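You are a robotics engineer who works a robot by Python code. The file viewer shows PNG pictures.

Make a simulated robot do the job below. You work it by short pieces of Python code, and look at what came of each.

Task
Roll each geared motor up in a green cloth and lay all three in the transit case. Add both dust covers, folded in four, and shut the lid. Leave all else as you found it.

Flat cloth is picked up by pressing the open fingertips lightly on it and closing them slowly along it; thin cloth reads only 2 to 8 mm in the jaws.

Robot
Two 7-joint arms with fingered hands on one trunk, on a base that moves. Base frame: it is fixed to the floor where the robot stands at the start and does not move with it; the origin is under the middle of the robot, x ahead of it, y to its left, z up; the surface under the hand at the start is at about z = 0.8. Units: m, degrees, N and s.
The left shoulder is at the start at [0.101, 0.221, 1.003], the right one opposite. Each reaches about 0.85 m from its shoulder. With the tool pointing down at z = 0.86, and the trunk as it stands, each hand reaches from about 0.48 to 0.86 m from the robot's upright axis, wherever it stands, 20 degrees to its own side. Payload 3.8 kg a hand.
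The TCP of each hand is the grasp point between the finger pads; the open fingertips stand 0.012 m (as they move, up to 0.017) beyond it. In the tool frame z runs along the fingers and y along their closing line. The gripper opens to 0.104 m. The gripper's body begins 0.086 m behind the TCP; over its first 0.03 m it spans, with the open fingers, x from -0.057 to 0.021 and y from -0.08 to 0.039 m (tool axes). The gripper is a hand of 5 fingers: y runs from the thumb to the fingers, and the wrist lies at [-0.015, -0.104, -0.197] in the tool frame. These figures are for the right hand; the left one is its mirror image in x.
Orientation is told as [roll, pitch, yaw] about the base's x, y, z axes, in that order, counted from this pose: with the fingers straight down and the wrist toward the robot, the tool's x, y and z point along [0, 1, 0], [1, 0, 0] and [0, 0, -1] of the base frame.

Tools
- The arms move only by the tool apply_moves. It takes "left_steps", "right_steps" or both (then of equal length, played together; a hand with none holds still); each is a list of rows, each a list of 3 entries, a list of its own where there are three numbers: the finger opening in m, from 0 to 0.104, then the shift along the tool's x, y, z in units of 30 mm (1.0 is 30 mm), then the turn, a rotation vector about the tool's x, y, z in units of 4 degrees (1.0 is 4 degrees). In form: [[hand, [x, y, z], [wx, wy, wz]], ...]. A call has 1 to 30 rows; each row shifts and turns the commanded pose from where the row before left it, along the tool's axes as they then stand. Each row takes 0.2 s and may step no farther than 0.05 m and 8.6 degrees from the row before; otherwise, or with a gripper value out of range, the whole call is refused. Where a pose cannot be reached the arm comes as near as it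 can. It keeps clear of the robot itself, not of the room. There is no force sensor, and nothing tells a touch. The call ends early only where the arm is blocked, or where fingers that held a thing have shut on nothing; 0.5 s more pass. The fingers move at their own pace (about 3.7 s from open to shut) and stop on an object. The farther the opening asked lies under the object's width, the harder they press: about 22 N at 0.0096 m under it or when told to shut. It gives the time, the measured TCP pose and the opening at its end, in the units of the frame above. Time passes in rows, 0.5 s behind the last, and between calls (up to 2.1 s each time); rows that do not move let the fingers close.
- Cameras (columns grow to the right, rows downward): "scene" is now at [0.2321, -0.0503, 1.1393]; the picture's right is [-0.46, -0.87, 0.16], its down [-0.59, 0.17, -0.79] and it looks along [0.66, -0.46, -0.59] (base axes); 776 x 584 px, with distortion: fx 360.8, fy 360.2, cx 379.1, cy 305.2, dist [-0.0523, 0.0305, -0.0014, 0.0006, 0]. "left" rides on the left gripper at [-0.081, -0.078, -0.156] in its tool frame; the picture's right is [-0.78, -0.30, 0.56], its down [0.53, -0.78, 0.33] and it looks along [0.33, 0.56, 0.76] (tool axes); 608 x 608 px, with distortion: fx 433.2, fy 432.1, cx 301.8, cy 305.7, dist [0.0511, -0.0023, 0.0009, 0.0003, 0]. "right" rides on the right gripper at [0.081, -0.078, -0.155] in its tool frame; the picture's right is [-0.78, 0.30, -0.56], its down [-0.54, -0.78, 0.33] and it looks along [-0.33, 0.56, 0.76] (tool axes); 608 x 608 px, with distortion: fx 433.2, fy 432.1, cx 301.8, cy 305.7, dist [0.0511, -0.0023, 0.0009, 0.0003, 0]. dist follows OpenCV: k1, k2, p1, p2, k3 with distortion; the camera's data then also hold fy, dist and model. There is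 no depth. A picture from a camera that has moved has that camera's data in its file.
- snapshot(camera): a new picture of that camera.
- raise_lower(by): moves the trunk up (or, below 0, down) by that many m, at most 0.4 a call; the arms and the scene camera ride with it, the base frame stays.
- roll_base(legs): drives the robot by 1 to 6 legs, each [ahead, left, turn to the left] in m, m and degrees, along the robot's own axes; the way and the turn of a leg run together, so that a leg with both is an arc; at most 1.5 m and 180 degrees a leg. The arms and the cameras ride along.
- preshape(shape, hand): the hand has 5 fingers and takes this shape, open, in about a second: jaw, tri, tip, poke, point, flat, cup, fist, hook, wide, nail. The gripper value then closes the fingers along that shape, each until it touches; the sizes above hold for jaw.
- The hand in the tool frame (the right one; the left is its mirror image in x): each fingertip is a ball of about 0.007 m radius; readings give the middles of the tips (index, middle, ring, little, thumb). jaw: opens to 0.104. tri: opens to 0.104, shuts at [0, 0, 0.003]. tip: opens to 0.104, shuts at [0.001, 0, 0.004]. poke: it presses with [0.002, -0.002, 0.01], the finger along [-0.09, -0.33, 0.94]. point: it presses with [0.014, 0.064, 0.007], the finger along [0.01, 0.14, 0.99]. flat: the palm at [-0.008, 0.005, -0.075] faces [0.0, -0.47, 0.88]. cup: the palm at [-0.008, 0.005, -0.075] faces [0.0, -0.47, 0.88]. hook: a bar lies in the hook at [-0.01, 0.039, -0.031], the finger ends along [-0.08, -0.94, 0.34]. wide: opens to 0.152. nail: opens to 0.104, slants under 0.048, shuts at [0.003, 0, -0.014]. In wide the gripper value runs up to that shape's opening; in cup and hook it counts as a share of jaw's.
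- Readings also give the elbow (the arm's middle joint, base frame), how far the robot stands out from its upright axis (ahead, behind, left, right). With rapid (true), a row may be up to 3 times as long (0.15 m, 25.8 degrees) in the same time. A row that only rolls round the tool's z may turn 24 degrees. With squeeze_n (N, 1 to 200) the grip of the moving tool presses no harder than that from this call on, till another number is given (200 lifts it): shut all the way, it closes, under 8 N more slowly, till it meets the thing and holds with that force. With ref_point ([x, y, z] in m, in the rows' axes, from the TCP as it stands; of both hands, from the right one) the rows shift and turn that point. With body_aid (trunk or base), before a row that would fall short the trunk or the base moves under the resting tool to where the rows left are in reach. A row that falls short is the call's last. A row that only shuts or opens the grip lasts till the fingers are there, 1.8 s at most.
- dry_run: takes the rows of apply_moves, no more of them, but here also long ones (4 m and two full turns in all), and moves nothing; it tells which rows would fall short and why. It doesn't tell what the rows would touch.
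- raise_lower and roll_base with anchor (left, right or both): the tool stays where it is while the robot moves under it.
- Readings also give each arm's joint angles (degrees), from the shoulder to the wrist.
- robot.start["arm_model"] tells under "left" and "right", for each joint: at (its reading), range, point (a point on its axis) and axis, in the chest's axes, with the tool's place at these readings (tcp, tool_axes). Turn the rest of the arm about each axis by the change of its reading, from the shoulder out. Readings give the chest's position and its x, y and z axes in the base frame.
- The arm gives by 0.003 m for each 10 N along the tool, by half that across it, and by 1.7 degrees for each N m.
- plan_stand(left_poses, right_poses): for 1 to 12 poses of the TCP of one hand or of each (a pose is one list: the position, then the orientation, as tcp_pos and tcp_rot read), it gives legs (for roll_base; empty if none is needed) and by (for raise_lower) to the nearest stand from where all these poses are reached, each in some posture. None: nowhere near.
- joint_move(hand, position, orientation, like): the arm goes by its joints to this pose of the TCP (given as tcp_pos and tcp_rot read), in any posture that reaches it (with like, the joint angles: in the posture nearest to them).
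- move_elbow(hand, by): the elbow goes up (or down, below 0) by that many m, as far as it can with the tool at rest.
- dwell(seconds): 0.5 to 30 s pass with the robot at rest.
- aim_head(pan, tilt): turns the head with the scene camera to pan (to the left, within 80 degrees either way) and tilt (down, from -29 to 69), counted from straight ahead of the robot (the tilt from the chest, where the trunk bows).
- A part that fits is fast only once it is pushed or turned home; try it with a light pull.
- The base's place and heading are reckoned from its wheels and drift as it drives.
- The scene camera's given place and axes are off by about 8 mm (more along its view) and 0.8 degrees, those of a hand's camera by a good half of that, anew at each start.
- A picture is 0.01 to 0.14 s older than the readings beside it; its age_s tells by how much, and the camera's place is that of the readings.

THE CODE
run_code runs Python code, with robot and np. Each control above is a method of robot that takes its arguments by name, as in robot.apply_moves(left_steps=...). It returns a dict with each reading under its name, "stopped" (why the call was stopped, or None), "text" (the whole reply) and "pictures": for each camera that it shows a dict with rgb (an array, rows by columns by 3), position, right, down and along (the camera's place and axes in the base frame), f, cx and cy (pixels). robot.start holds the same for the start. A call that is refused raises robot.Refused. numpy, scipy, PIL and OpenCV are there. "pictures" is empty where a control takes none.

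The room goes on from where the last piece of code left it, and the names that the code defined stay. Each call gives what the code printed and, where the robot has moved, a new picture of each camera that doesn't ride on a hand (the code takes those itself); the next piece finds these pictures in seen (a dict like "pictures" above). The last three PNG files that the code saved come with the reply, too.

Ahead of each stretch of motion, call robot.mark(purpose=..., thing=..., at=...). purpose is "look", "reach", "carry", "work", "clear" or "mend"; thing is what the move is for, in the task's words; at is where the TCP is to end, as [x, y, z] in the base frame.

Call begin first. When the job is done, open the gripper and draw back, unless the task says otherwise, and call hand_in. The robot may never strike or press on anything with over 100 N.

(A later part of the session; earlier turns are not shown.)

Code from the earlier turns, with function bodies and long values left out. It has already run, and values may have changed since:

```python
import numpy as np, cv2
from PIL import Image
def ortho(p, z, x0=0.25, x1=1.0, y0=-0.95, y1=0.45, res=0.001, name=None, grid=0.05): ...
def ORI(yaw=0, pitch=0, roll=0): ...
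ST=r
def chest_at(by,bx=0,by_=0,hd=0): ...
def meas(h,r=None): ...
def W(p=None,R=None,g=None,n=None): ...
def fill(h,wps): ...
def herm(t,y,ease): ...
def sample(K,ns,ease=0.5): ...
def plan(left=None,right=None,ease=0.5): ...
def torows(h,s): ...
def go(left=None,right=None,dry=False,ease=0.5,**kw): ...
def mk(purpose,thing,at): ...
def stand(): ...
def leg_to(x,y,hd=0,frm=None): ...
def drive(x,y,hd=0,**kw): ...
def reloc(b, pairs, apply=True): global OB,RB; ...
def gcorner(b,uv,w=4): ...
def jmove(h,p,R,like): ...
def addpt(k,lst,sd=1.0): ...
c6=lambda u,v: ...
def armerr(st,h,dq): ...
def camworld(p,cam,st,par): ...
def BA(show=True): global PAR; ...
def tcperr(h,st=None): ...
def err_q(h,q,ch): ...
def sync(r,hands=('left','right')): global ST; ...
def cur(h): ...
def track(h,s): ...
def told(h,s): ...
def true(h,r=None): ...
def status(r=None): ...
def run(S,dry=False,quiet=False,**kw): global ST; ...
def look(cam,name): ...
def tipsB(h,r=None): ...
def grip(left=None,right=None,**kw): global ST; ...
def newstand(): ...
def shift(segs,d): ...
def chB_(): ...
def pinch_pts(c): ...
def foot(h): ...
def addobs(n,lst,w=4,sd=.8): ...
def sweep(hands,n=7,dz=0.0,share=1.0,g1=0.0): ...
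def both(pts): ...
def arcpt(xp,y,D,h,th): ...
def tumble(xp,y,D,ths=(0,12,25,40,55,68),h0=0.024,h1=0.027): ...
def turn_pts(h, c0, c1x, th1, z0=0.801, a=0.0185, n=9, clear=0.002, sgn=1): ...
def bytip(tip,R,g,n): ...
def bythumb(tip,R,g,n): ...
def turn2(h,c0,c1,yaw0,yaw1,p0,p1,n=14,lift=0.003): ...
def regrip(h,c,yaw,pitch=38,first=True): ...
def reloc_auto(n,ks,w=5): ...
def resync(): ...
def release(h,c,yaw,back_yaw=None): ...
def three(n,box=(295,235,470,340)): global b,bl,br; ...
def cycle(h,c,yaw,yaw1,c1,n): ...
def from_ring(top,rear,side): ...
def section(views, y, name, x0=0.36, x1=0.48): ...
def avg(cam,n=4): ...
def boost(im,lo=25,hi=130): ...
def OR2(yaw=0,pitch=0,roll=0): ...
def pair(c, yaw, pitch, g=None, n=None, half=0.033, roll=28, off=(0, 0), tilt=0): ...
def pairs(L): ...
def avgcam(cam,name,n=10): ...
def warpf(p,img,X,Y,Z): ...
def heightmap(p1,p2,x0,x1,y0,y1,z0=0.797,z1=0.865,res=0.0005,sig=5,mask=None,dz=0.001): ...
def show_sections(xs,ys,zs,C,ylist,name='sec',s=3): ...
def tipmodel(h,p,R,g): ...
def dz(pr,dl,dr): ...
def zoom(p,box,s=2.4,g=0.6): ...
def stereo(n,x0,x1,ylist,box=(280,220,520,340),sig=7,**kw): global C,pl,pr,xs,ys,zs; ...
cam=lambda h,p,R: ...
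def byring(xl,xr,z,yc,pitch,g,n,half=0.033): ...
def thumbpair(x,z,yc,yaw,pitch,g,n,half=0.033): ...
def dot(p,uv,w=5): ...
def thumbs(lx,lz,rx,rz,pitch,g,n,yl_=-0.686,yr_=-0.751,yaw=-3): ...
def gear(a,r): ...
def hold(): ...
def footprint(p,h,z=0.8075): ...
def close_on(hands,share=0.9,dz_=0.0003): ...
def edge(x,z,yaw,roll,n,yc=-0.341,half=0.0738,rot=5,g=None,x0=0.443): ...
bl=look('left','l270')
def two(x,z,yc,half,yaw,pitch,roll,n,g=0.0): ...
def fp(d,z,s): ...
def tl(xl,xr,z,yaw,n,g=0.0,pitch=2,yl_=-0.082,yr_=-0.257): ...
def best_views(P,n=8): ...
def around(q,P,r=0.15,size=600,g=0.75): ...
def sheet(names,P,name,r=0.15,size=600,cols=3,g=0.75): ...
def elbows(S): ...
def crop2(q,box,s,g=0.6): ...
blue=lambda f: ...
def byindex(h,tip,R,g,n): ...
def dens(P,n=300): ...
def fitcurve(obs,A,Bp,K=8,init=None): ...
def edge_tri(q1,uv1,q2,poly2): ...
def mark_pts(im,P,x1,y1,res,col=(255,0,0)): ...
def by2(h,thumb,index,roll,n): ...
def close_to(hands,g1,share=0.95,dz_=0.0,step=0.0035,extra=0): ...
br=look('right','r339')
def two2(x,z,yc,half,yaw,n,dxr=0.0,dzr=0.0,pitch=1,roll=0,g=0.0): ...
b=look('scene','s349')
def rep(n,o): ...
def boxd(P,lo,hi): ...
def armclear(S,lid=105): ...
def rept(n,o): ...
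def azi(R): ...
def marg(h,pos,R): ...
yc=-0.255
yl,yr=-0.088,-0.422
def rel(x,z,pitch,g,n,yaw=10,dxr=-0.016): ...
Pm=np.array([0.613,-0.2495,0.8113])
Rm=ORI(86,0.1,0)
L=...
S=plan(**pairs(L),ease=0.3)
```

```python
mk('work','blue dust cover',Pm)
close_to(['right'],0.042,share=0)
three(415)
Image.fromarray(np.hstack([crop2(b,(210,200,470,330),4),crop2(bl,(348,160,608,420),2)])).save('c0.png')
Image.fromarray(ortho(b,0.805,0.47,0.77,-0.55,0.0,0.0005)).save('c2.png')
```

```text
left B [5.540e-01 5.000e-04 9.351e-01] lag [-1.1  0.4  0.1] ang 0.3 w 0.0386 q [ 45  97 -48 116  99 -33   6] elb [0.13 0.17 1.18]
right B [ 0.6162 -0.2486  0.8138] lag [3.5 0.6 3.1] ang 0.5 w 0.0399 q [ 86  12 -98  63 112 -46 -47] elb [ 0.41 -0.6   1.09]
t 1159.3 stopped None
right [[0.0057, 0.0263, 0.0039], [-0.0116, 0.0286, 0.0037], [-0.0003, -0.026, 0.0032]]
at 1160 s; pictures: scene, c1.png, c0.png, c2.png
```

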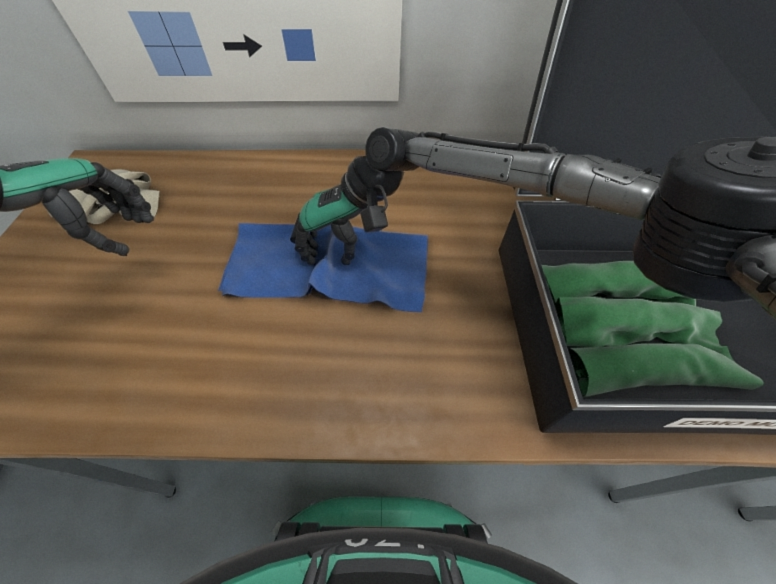

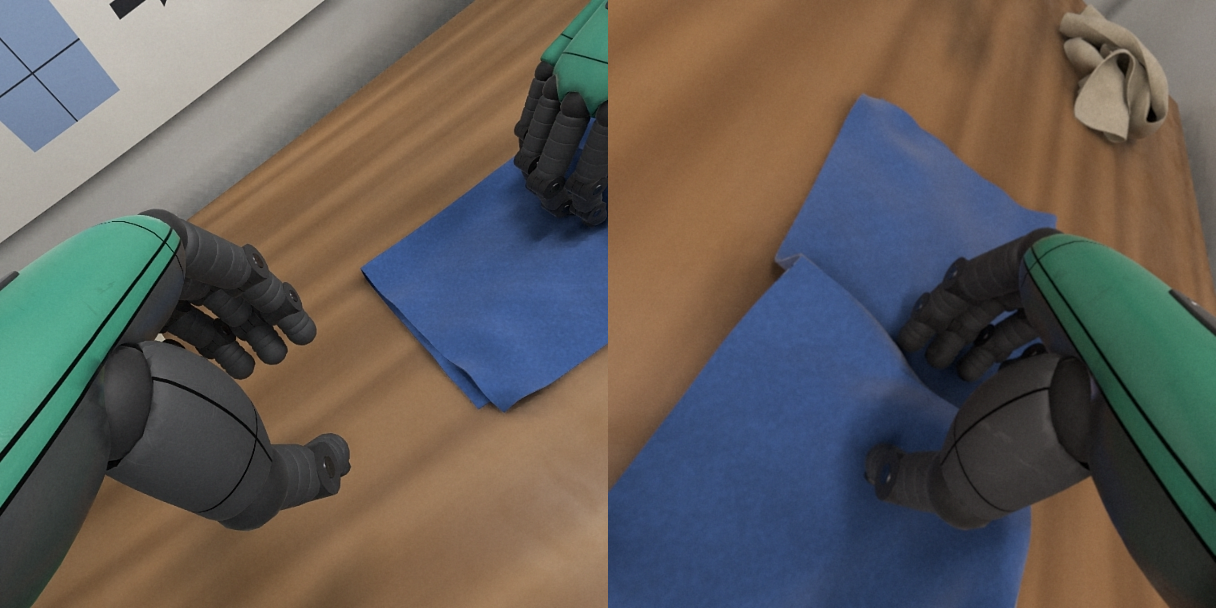

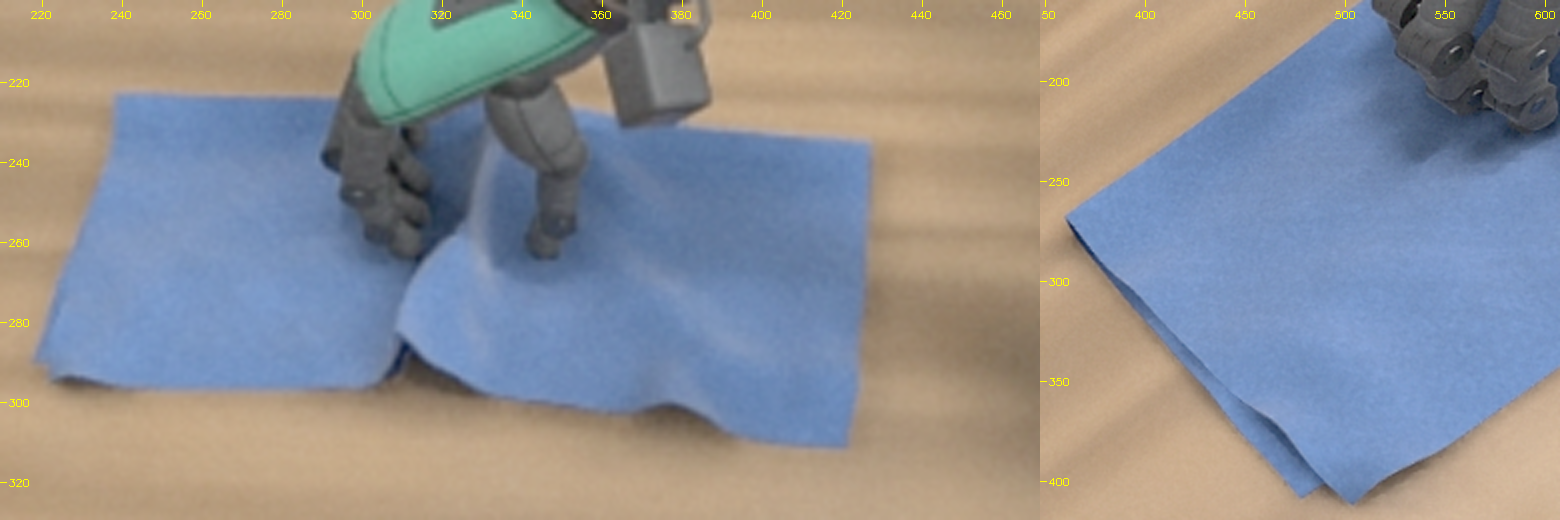

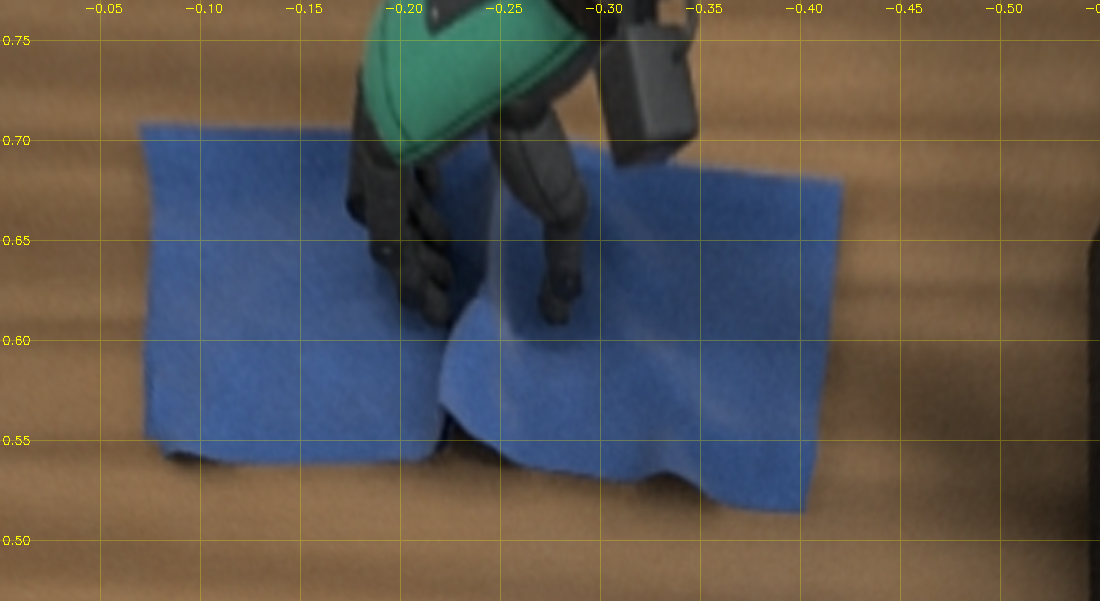

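```python
p0=cur('right')[0]; Rm2=ORI(86,-1.3,0); p1=p0+[0,0.0,-0.0003]
gs=[0.042,0.0385,0.035,0.0315,0.028,0.0245,0.021]
run({'right':[(p1,Rm2,g) for g in gs]})
print(np.array(ST['right_fingertips']).round(4))
three(416)
Image.fromarray(np.hstack([crop2(b,(210,200,470,330),4),crop2(bl,(348,160,608,420),2)])).save('c0.png')
Image.fromarray(ortho(b,0.805,0.47,0.77,-0.55,0.0,0.0005)).save('c2.png')
```

```text
left B [5.540e-01 3.000e-04 9.351e-01] lag [-1.   0.2  0.1] ang 0.2 w 0.0386 q [ 45  97 -48 116  99 -33   6] elb [0.13 0.17 1.18]
right B [ 0.6165 -0.2494  0.8125] lag [ 4.  -0.3  2.4] ang 0.5 w 0.0185 q [  88   11 -101   62  113  -46  -46] elb [ 0.41 -0.59  1.1 ]
t 1162.0 stopped None
[[ 0.0055  0.0136  0.0024]
 [-0.0107  0.0157  0.0029]
 [-0.0281  0.0145  0.0001]
 [-0.0418  0.0161 -0.0123]
 [ 0.0008 -0.0065 -0.0002]]
at 1163 s; pictures: scene, c1.png, c0.png, c2.png
```

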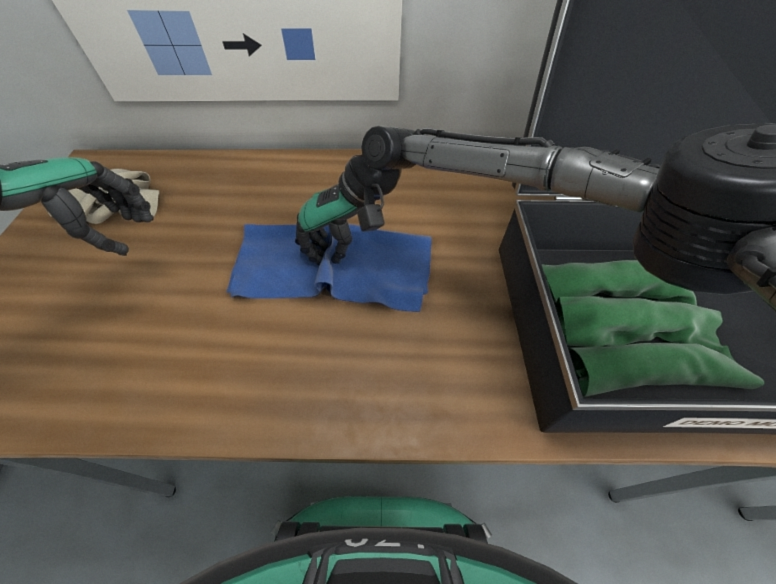

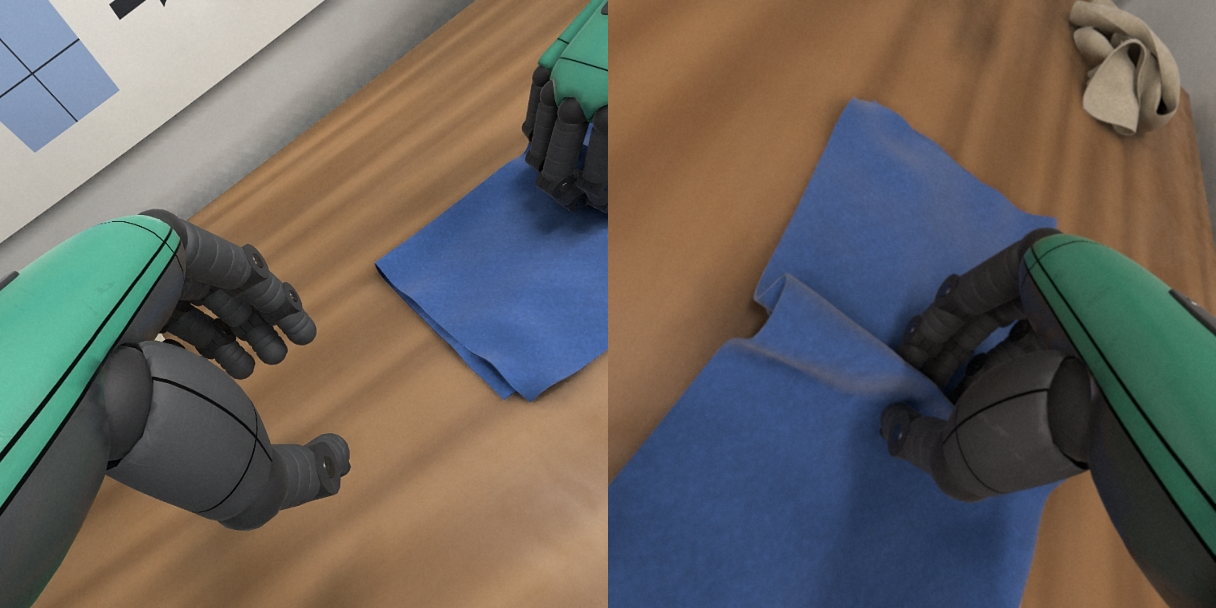

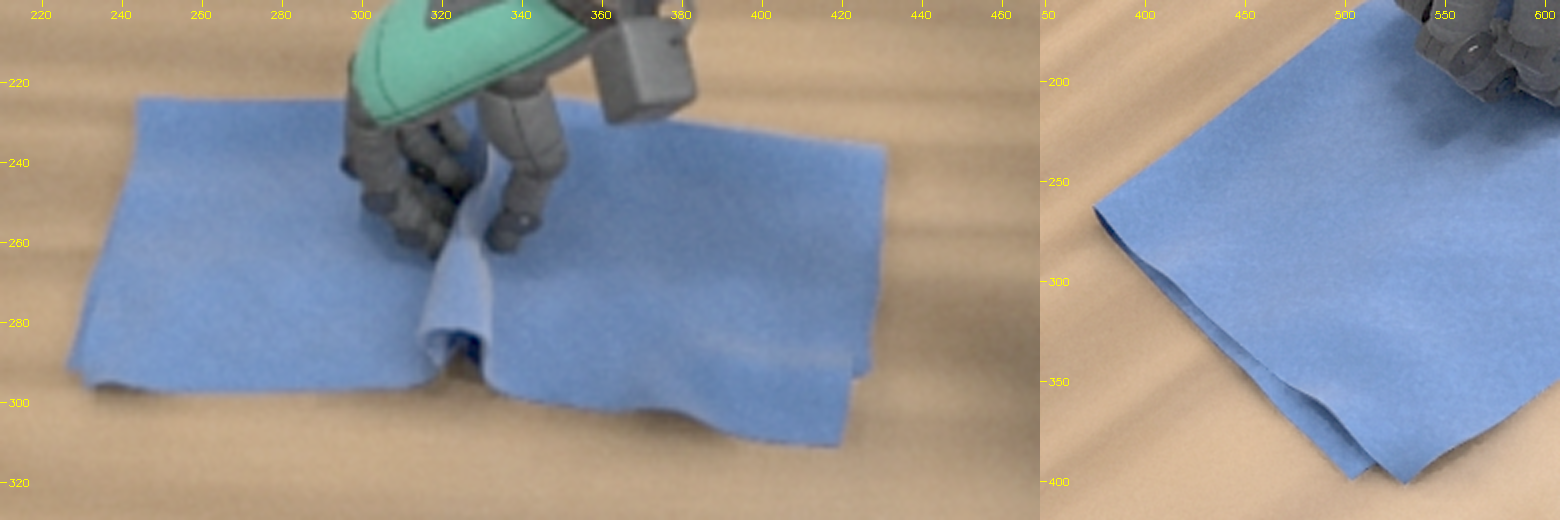

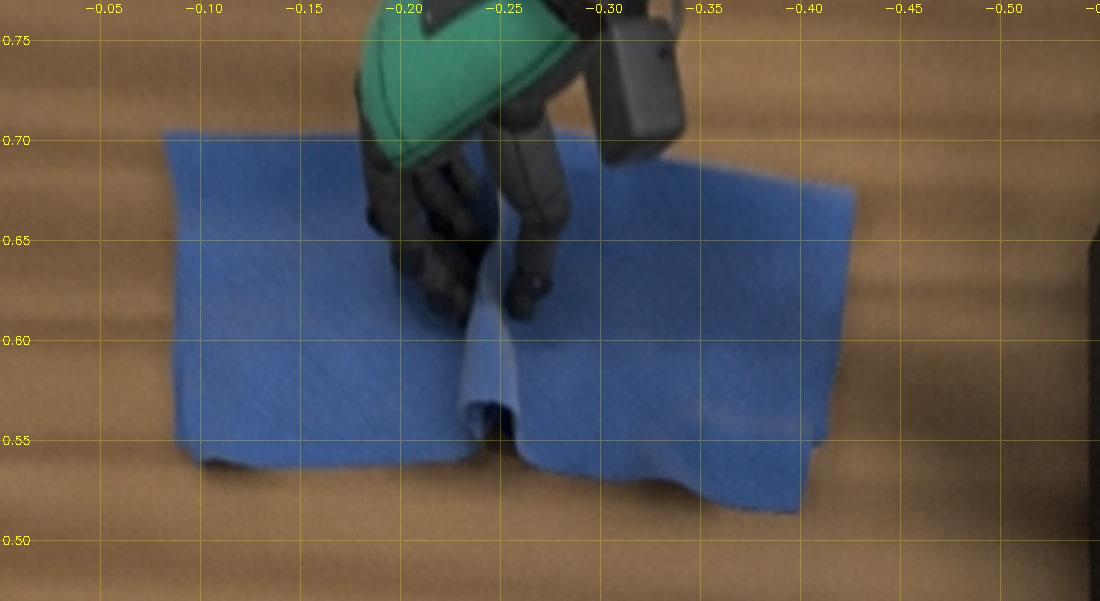

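```python
mk('mend','blue dust cover',Pm)
Rm3=ORI(86,-0.2,0); Pm3=np.array([0.613,-0.249,0.8111])
S=plan(right=[W(Pm3+[0,0,0.008],Rm3,0.026,2),W(Pm3+[0,0,0.009],Rm3,0.058,6),W(Pm3+[0,0,0.003],Rm3,0.06,2),W(Pm3,Rm3,0.06,2)],ease=0.3); run(S)
print(np.array(ST['right_fingertips']).round(4))
three(417)
Image.fromarray(np.hstack([crop2(b,(210,200,470,330),4),crop2(bl,(348,160,608,420),2)])).save('c0.png')
Image.fromarray(ortho(b,0.805,0.47,0.77,-0.55,0.0,0.0005)).save('c2.png')
```

```text
left B [5.539e-01 3.000e-04 9.352e-01] lag [-1.1  0.2  0.2] ang 0.3 w 0.0386 q [ 45  97 -48 116  99 -33   6] elb [0.13 0.17 1.18]
right B [ 0.6166 -0.248   0.8134] lag [4.1 0.6 3.2] ang 0.5 w 0.0591 q [  87   12 -100   63  113  -46  -47] elb [ 0.41 -0.59  1.1 ]
t 1166.8 stopped None
[[ 0.0055  0.0367  0.004 ]
 [-0.0115  0.0365  0.0044]
 [-0.0283  0.0373 -0.0001]
 [-0.043   0.039  -0.0125]
 [-0.0002 -0.0379  0.0033]]
at 1167 s; pictures: scene, c1.png, c0.png, c2.png
```

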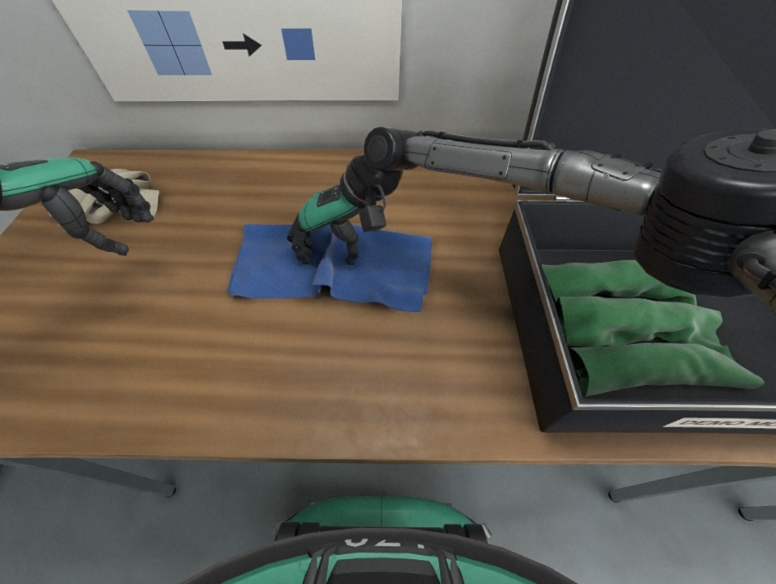

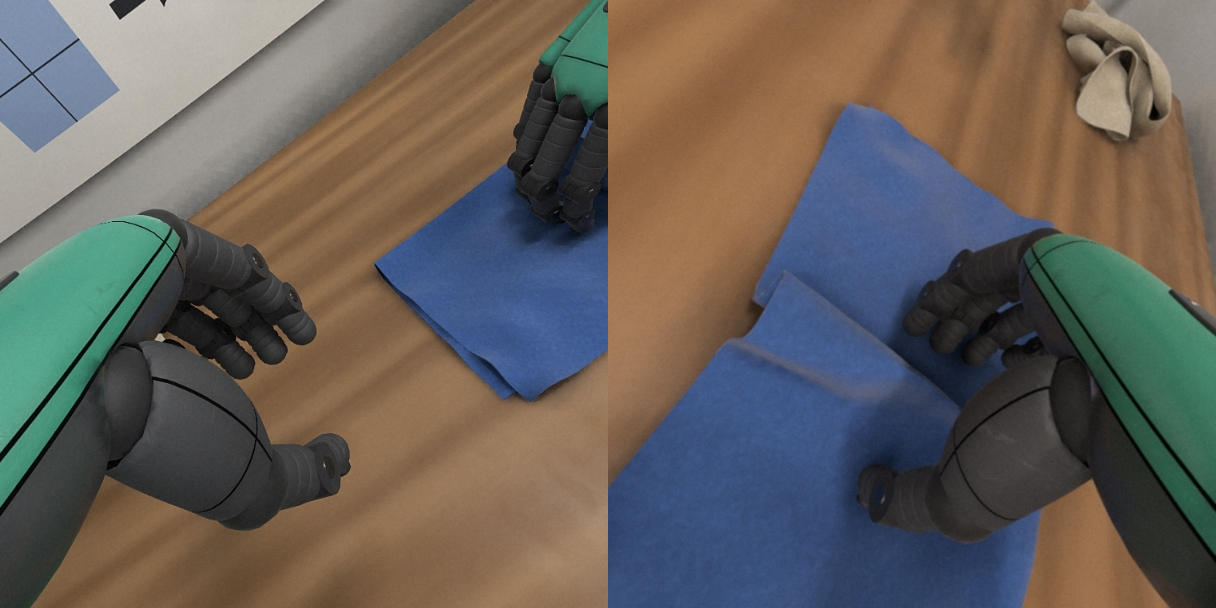

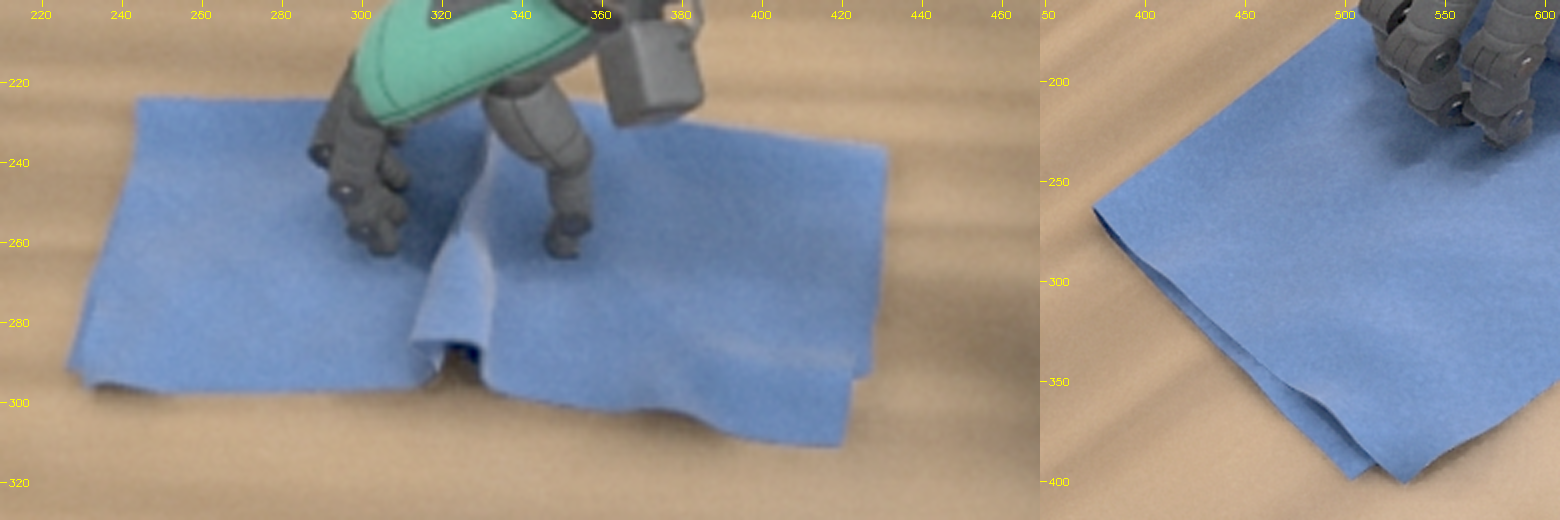

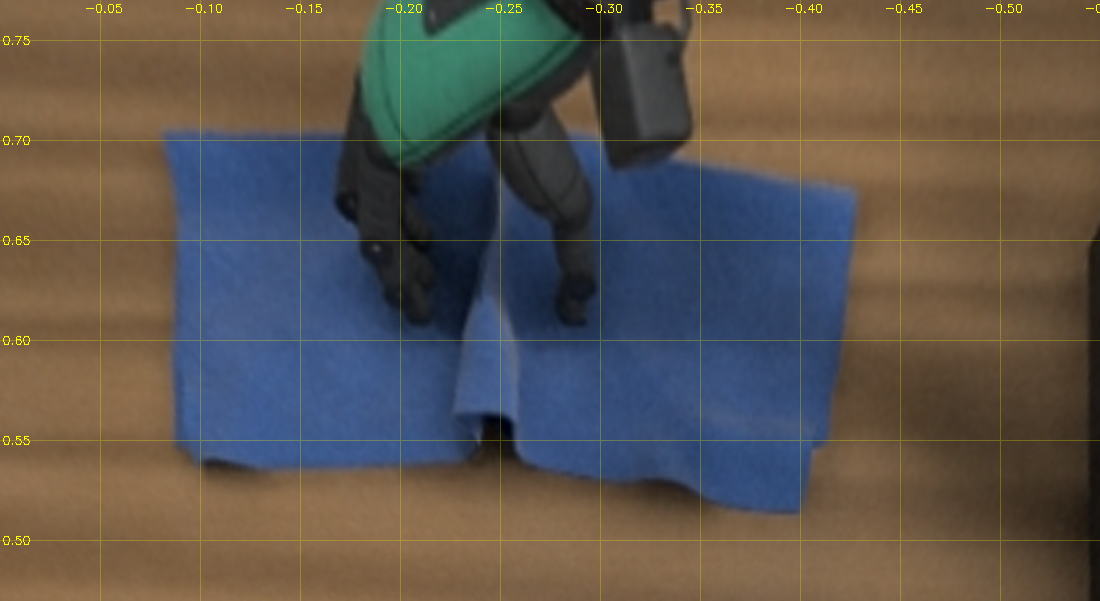

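```python
mk('work','blue dust cover',Pm)
close_to(['right'],0.028,share=0)
three(418)
Image.fromarray(np.hstack([crop2(b,(210,200,470,330),4),crop2(bl,(348,160,608,420),2)])).save('c0.png')
Image.fromarray(ortho(b,0.805,0.47,0.77,-0.55,0.0,0.0005)).save('c2.png')
```

```text
left B [5.539e-01 5.000e-04 9.352e-01] lag [-1.2  0.4  0.2] ang 0.3 w 0.0386 q [ 45  98 -48 116  99 -33   6] elb [0.13 0.17 1.18]
right B [ 0.6169 -0.2483  0.813 ] lag [4.6 0.1 3.1] ang 0.5 w 0.0251 q [  87   12 -100   63  113  -46  -47] elb [ 0.41 -0.59  1.09]
t 1169.6 stopped None
right [[0.0059, 0.0177, 0.0034], [-0.0115, 0.0195, 0.0031], [0.0004, -0.016, 0.002]]
at 1170 s; pictures: scene, c1.png, c0.png, c2.png
```

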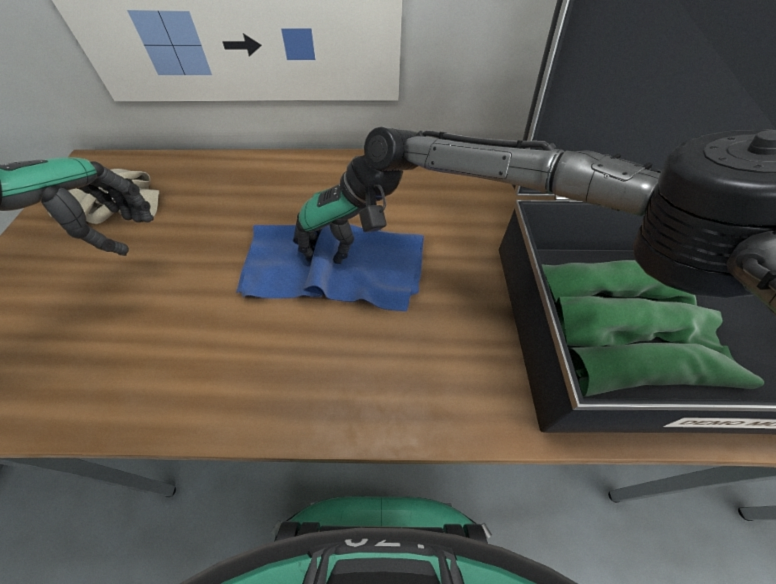

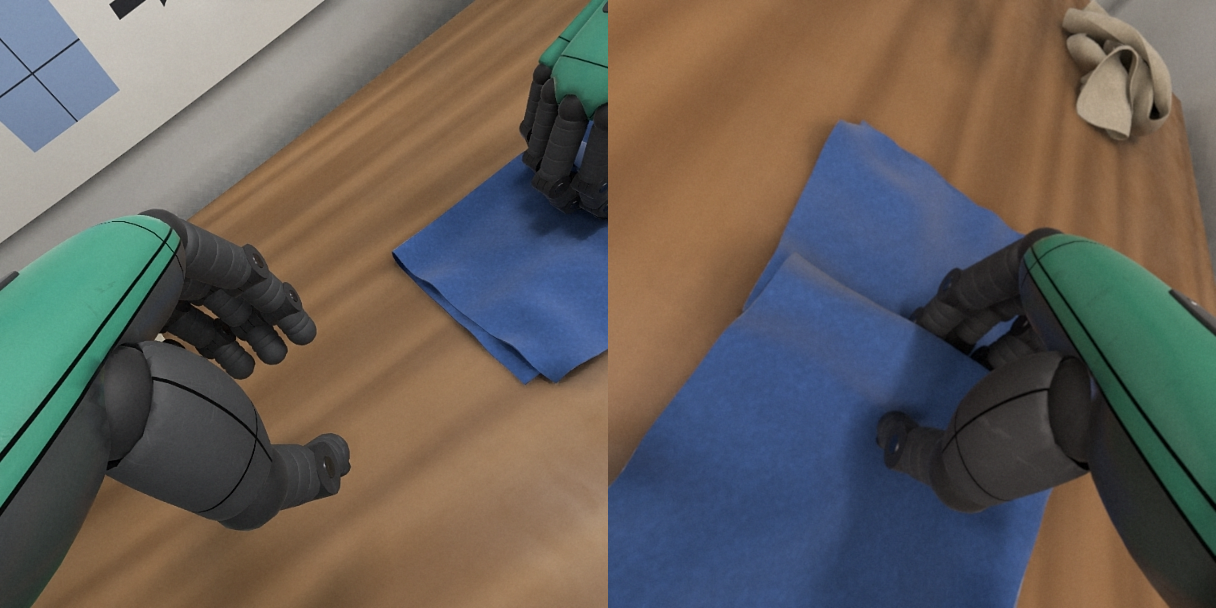

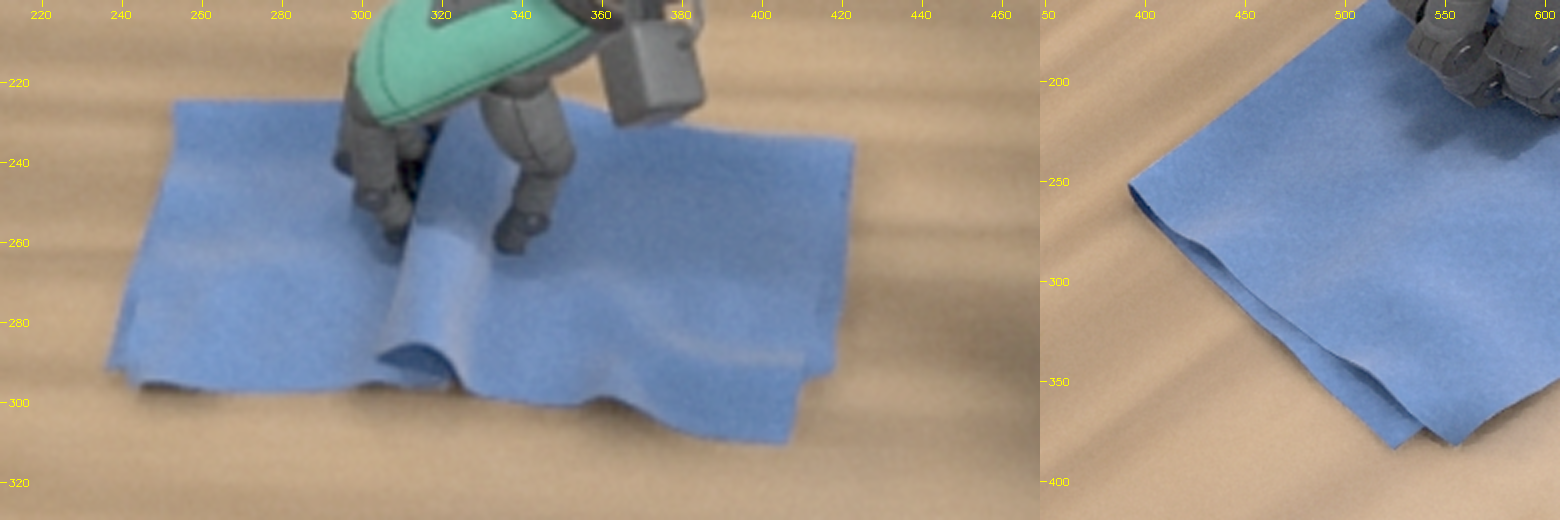

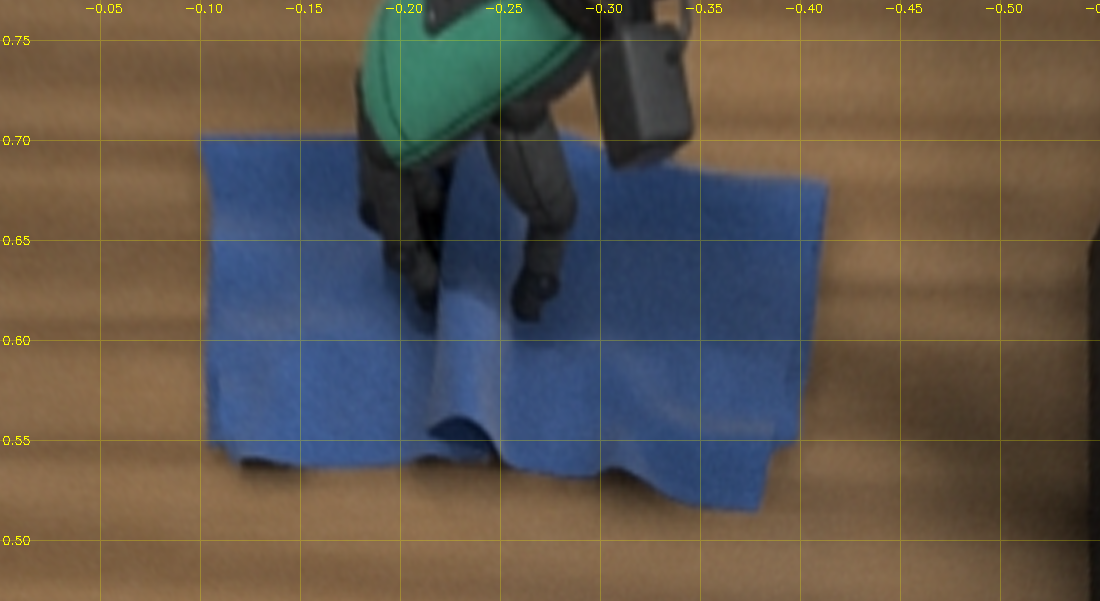

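```python
close_to(['right'],0.012,share=0,extra=1,dz_=0.0005)
three(419)
Image.fromarray(np.hstack([crop2(b,(210,200,470,330),4),crop2(br,(140,220,400,480),2)])).save('c0.png')
Image.fromarray(ortho(b,0.805,0.47,0.77,-0.55,0.0,0.0005)).save('c2.png')
```

```text
left B [5.539e-01 3.000e-04 9.351e-01] lag [-1.1  0.2  0.1] ang 0.3 w 0.0386 q [ 45  97 -48 116  99 -33   6] elb [0.13 0.17 1.18]
right B [ 0.6173 -0.2483  0.814 ] lag [5.1 0.  3.8] ang 0.5 w 0.0092 q [  87   12 -100   63  113  -46  -47] elb [ 0.41 -0.59  1.1 ]
t 1172.2 stopped None
right [[0.0043, 0.013, 0.0039], [-0.0114, 0.0109, 0.0029], [0.0013, -0.0027, -0.0006]]
at 1173 s; pictures: scene, c1.png, c0.png, c2.png
```

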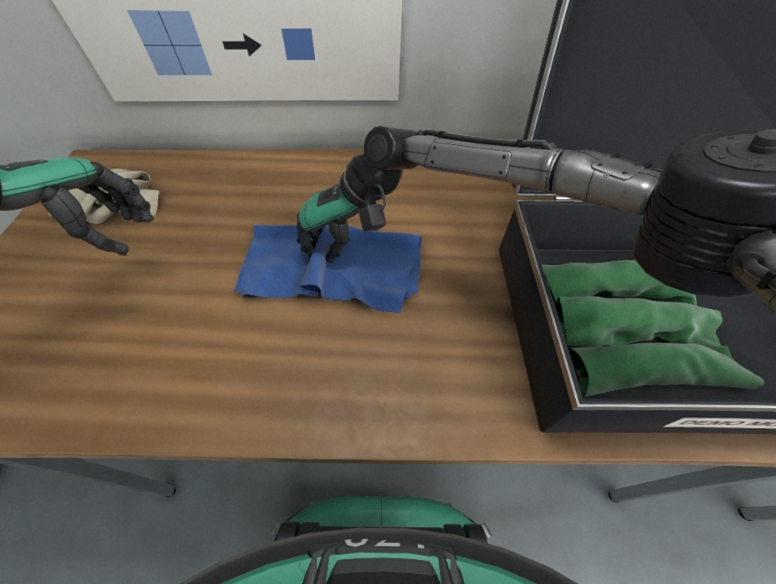

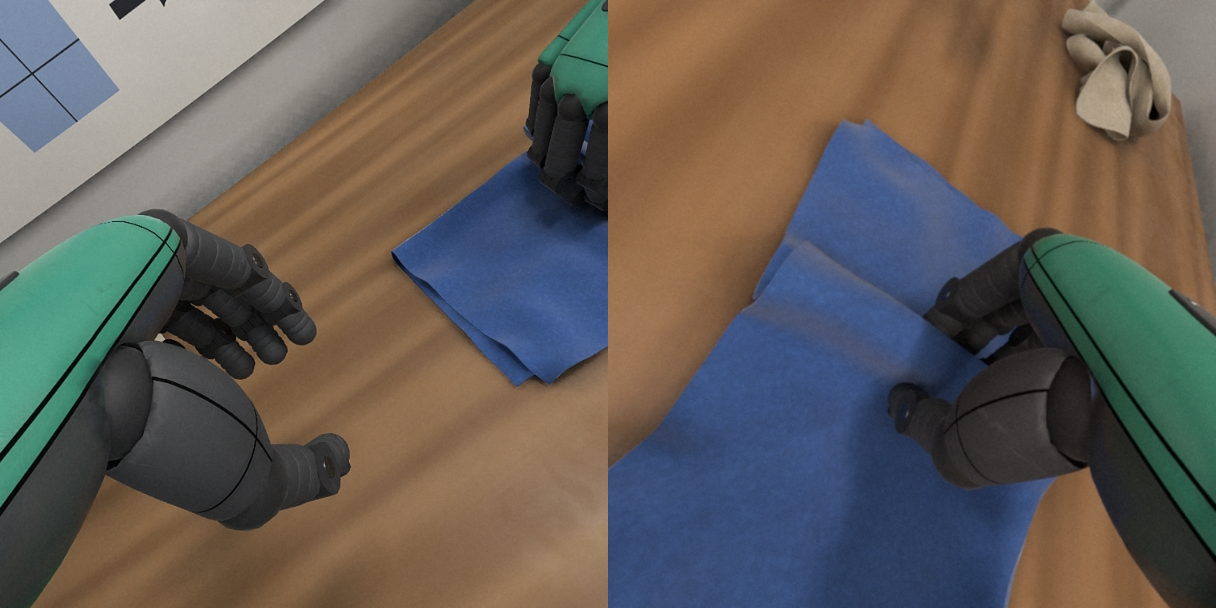

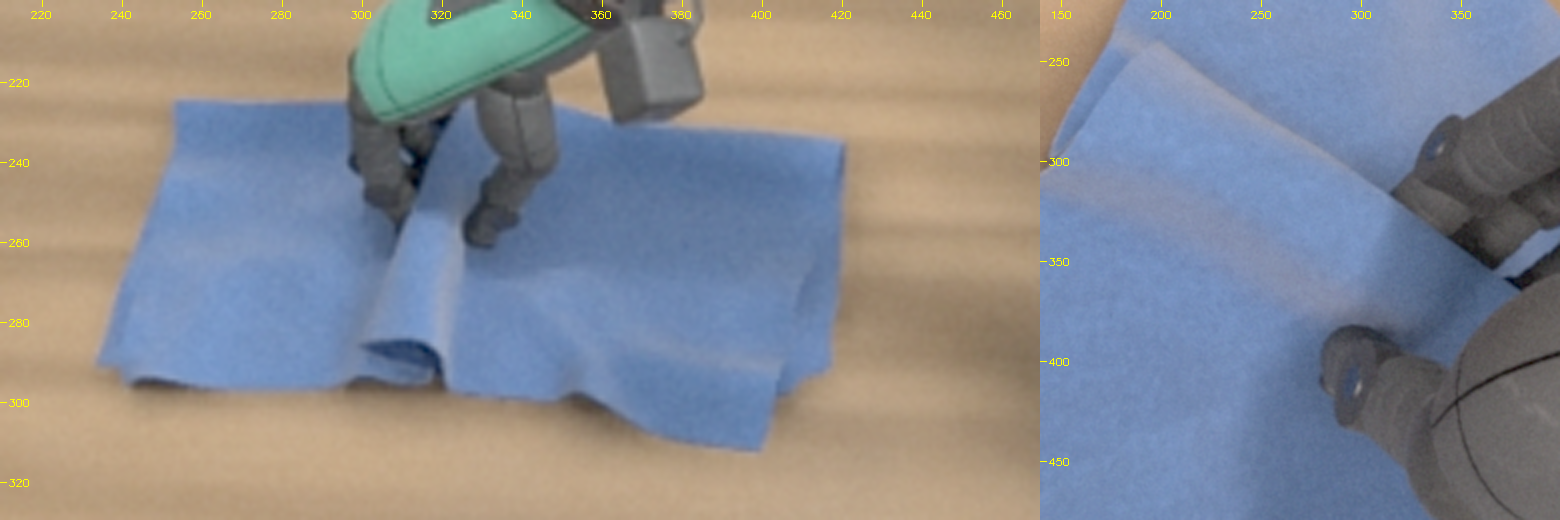

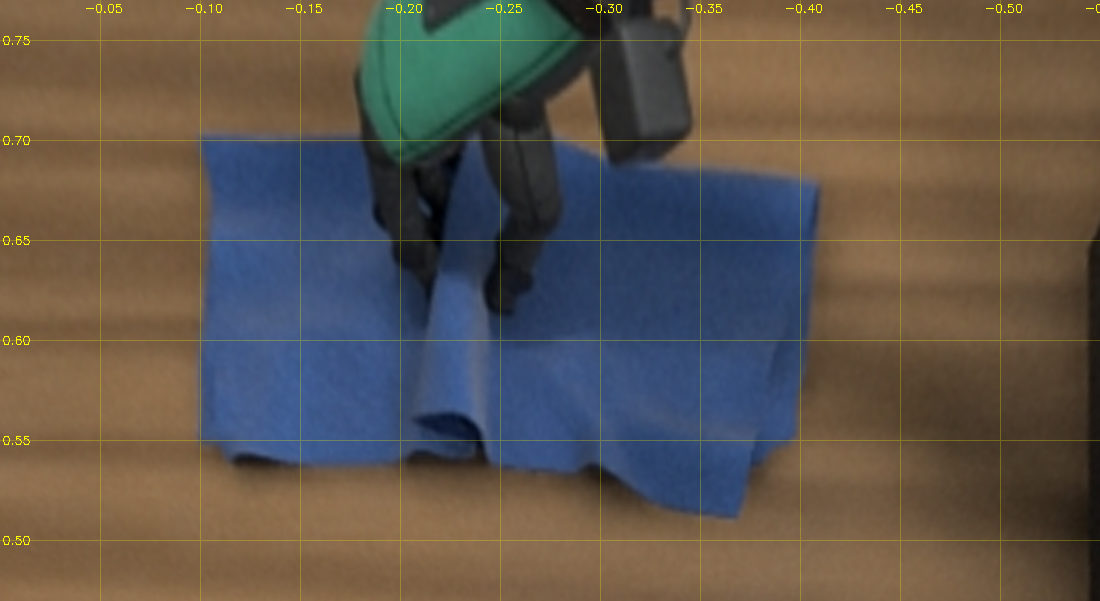

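```python
mk('carry','blue dust cover',[0.613,-0.247,0.885])
go(right=[W([0.613,-0.248,0.835],Rm3,0.0,3),W([0.613,-0.247,0.885],Rm3,0.0,4)],ease=0.3)
three(420)
Image.fromarray(np.hstack([crop2(b,(230,180,430,330),5),crop2(bl,(348,60,608,420),750/360)[:750]])).save('c0.png')
```

```text
left B [5.543e-01 4.000e-04 9.350e-01] lag [-0.7  0.3  0. ] ang 0.3 w 0.0386 q [ 45  97 -48 116  99 -33   6] elb [0.13 0.17 1.18]
right B [ 0.6174 -0.2471  0.8872] lag [ 4.4 -0.2  2.5] ang 0.6 w 0.0066 q [ 95  14 -98  68 114 -50 -41] elb [ 0.42 -0.6   1.13]
t 1174.9 stopped None
at 1177 s; pictures: scene, s420.png, c1.png, c0.png
```

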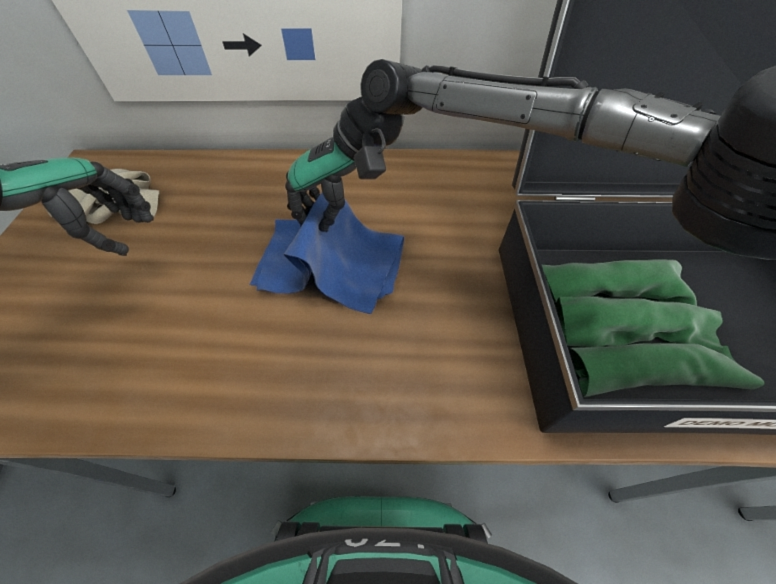

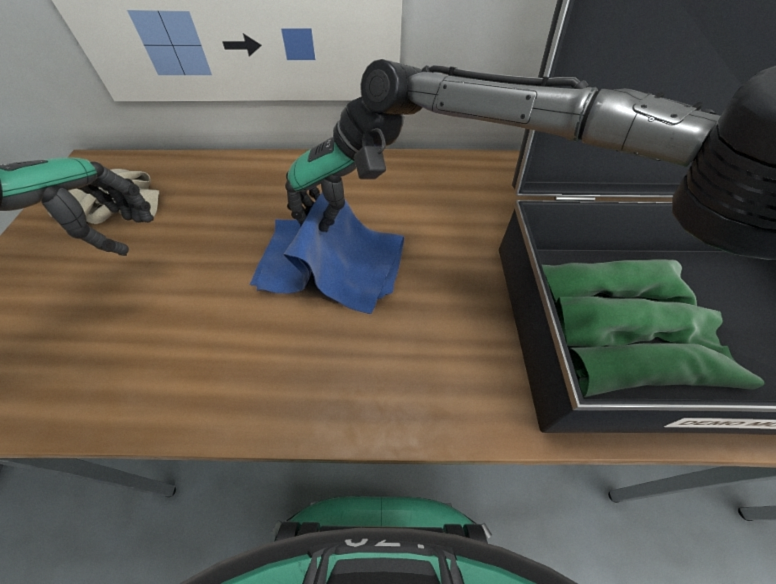

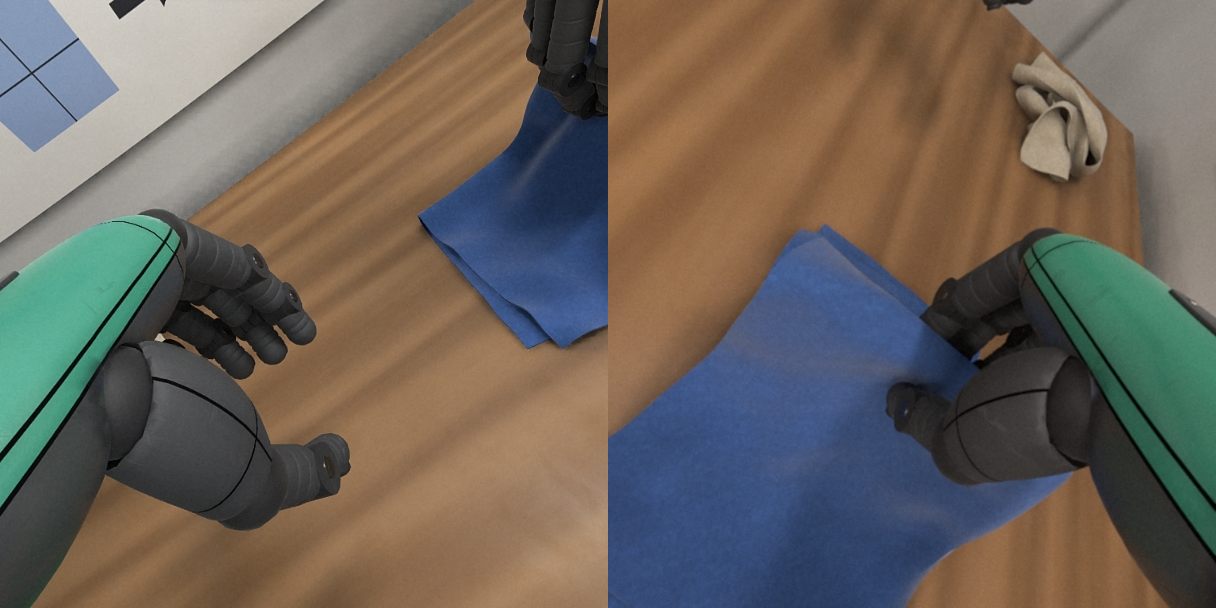

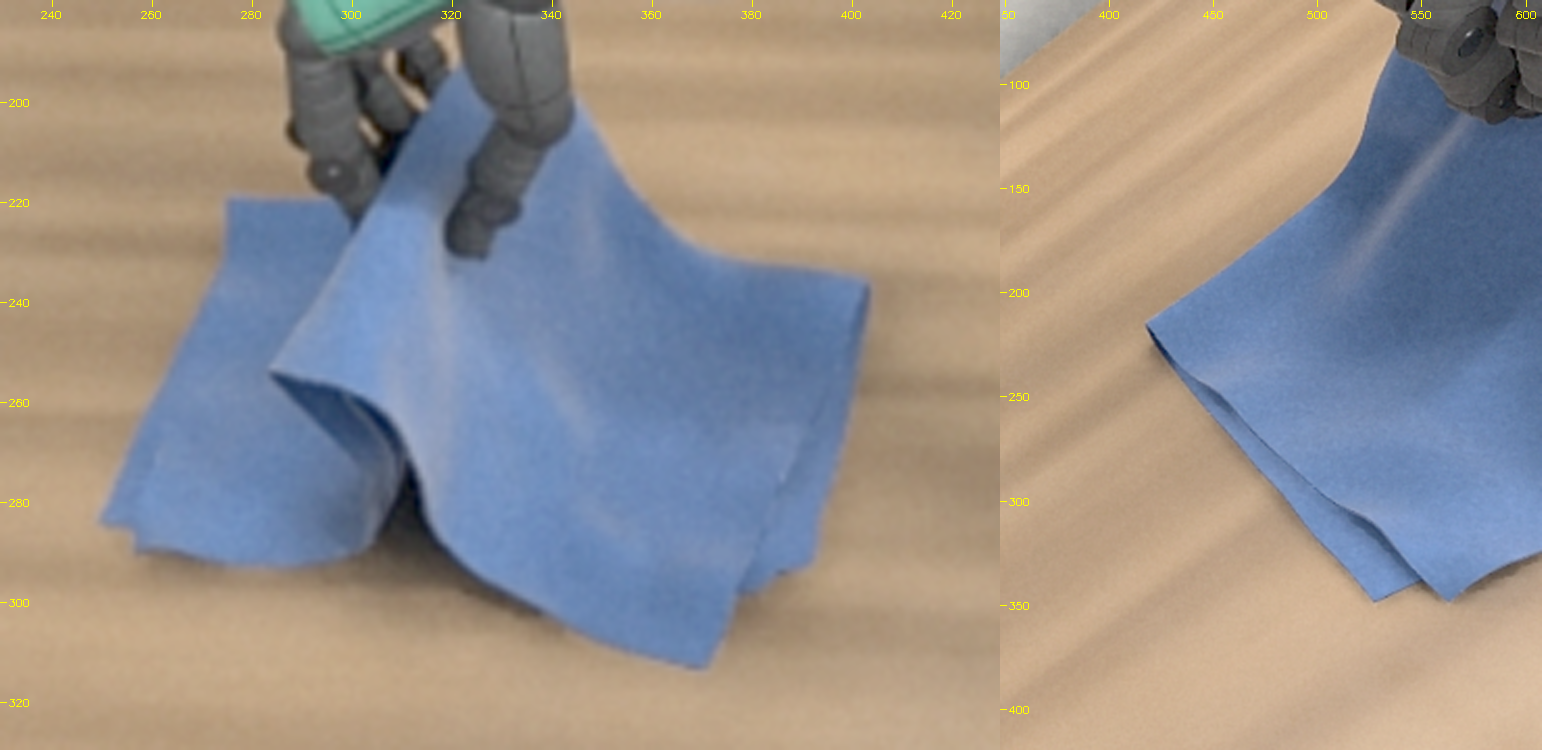

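```python
mk('carry','blue dust cover',[0.55,-0.40,1.10])
S=plan(right=[W([0.611,-0.248,0.94],ORI(85,0,0),0.0,4),W([0.598,-0.265,1.0],ORI(76,0,0),0.0,4),W([0.555,-0.40,1.09],ORI(42,0,0),0.0,9)],ease=0.2); elbows(S); armclear(S)
if run(S,dry=True): run(S)
three(421)
Image.fromarray(np.hstack([crop2(b,(340,60,540,280),3.5),crop2(br,(60,200,480,608),770/408)[:770]])).save('c0.png')
```

```text
right elbow zmin 1.14 end [ 0.32 -0.76  1.25] margin 31.0 j 3 qend [124.  49. -97. 113.  96. -61.  25.]
right axis to case (np.float64(0.219), 0, 16) lid (np.float64(0.192), 0, 20) table (np.float64(0.29), 0, 23)
17 rows: every row is in reach
left B [5.542e-01 4.000e-04 9.350e-01] lag [-0.8  0.4  0. ] ang 0.3 w 0.0386 q [ 45  97 -48 116  99 -33   6] elb [0.13 0.17 1.18]
right B [ 0.5563 -0.3997  1.092 ] lag [1.4 0.2 2.4] ang 0.5 w 0.0063 q [ 132   48 -106  112  100  -56   24] elb [ 0.31 -0.76  1.27]
t 1180.7 stopped None
at 1183 s; pictures: scene, s421.png, c1.png, c0.png
```

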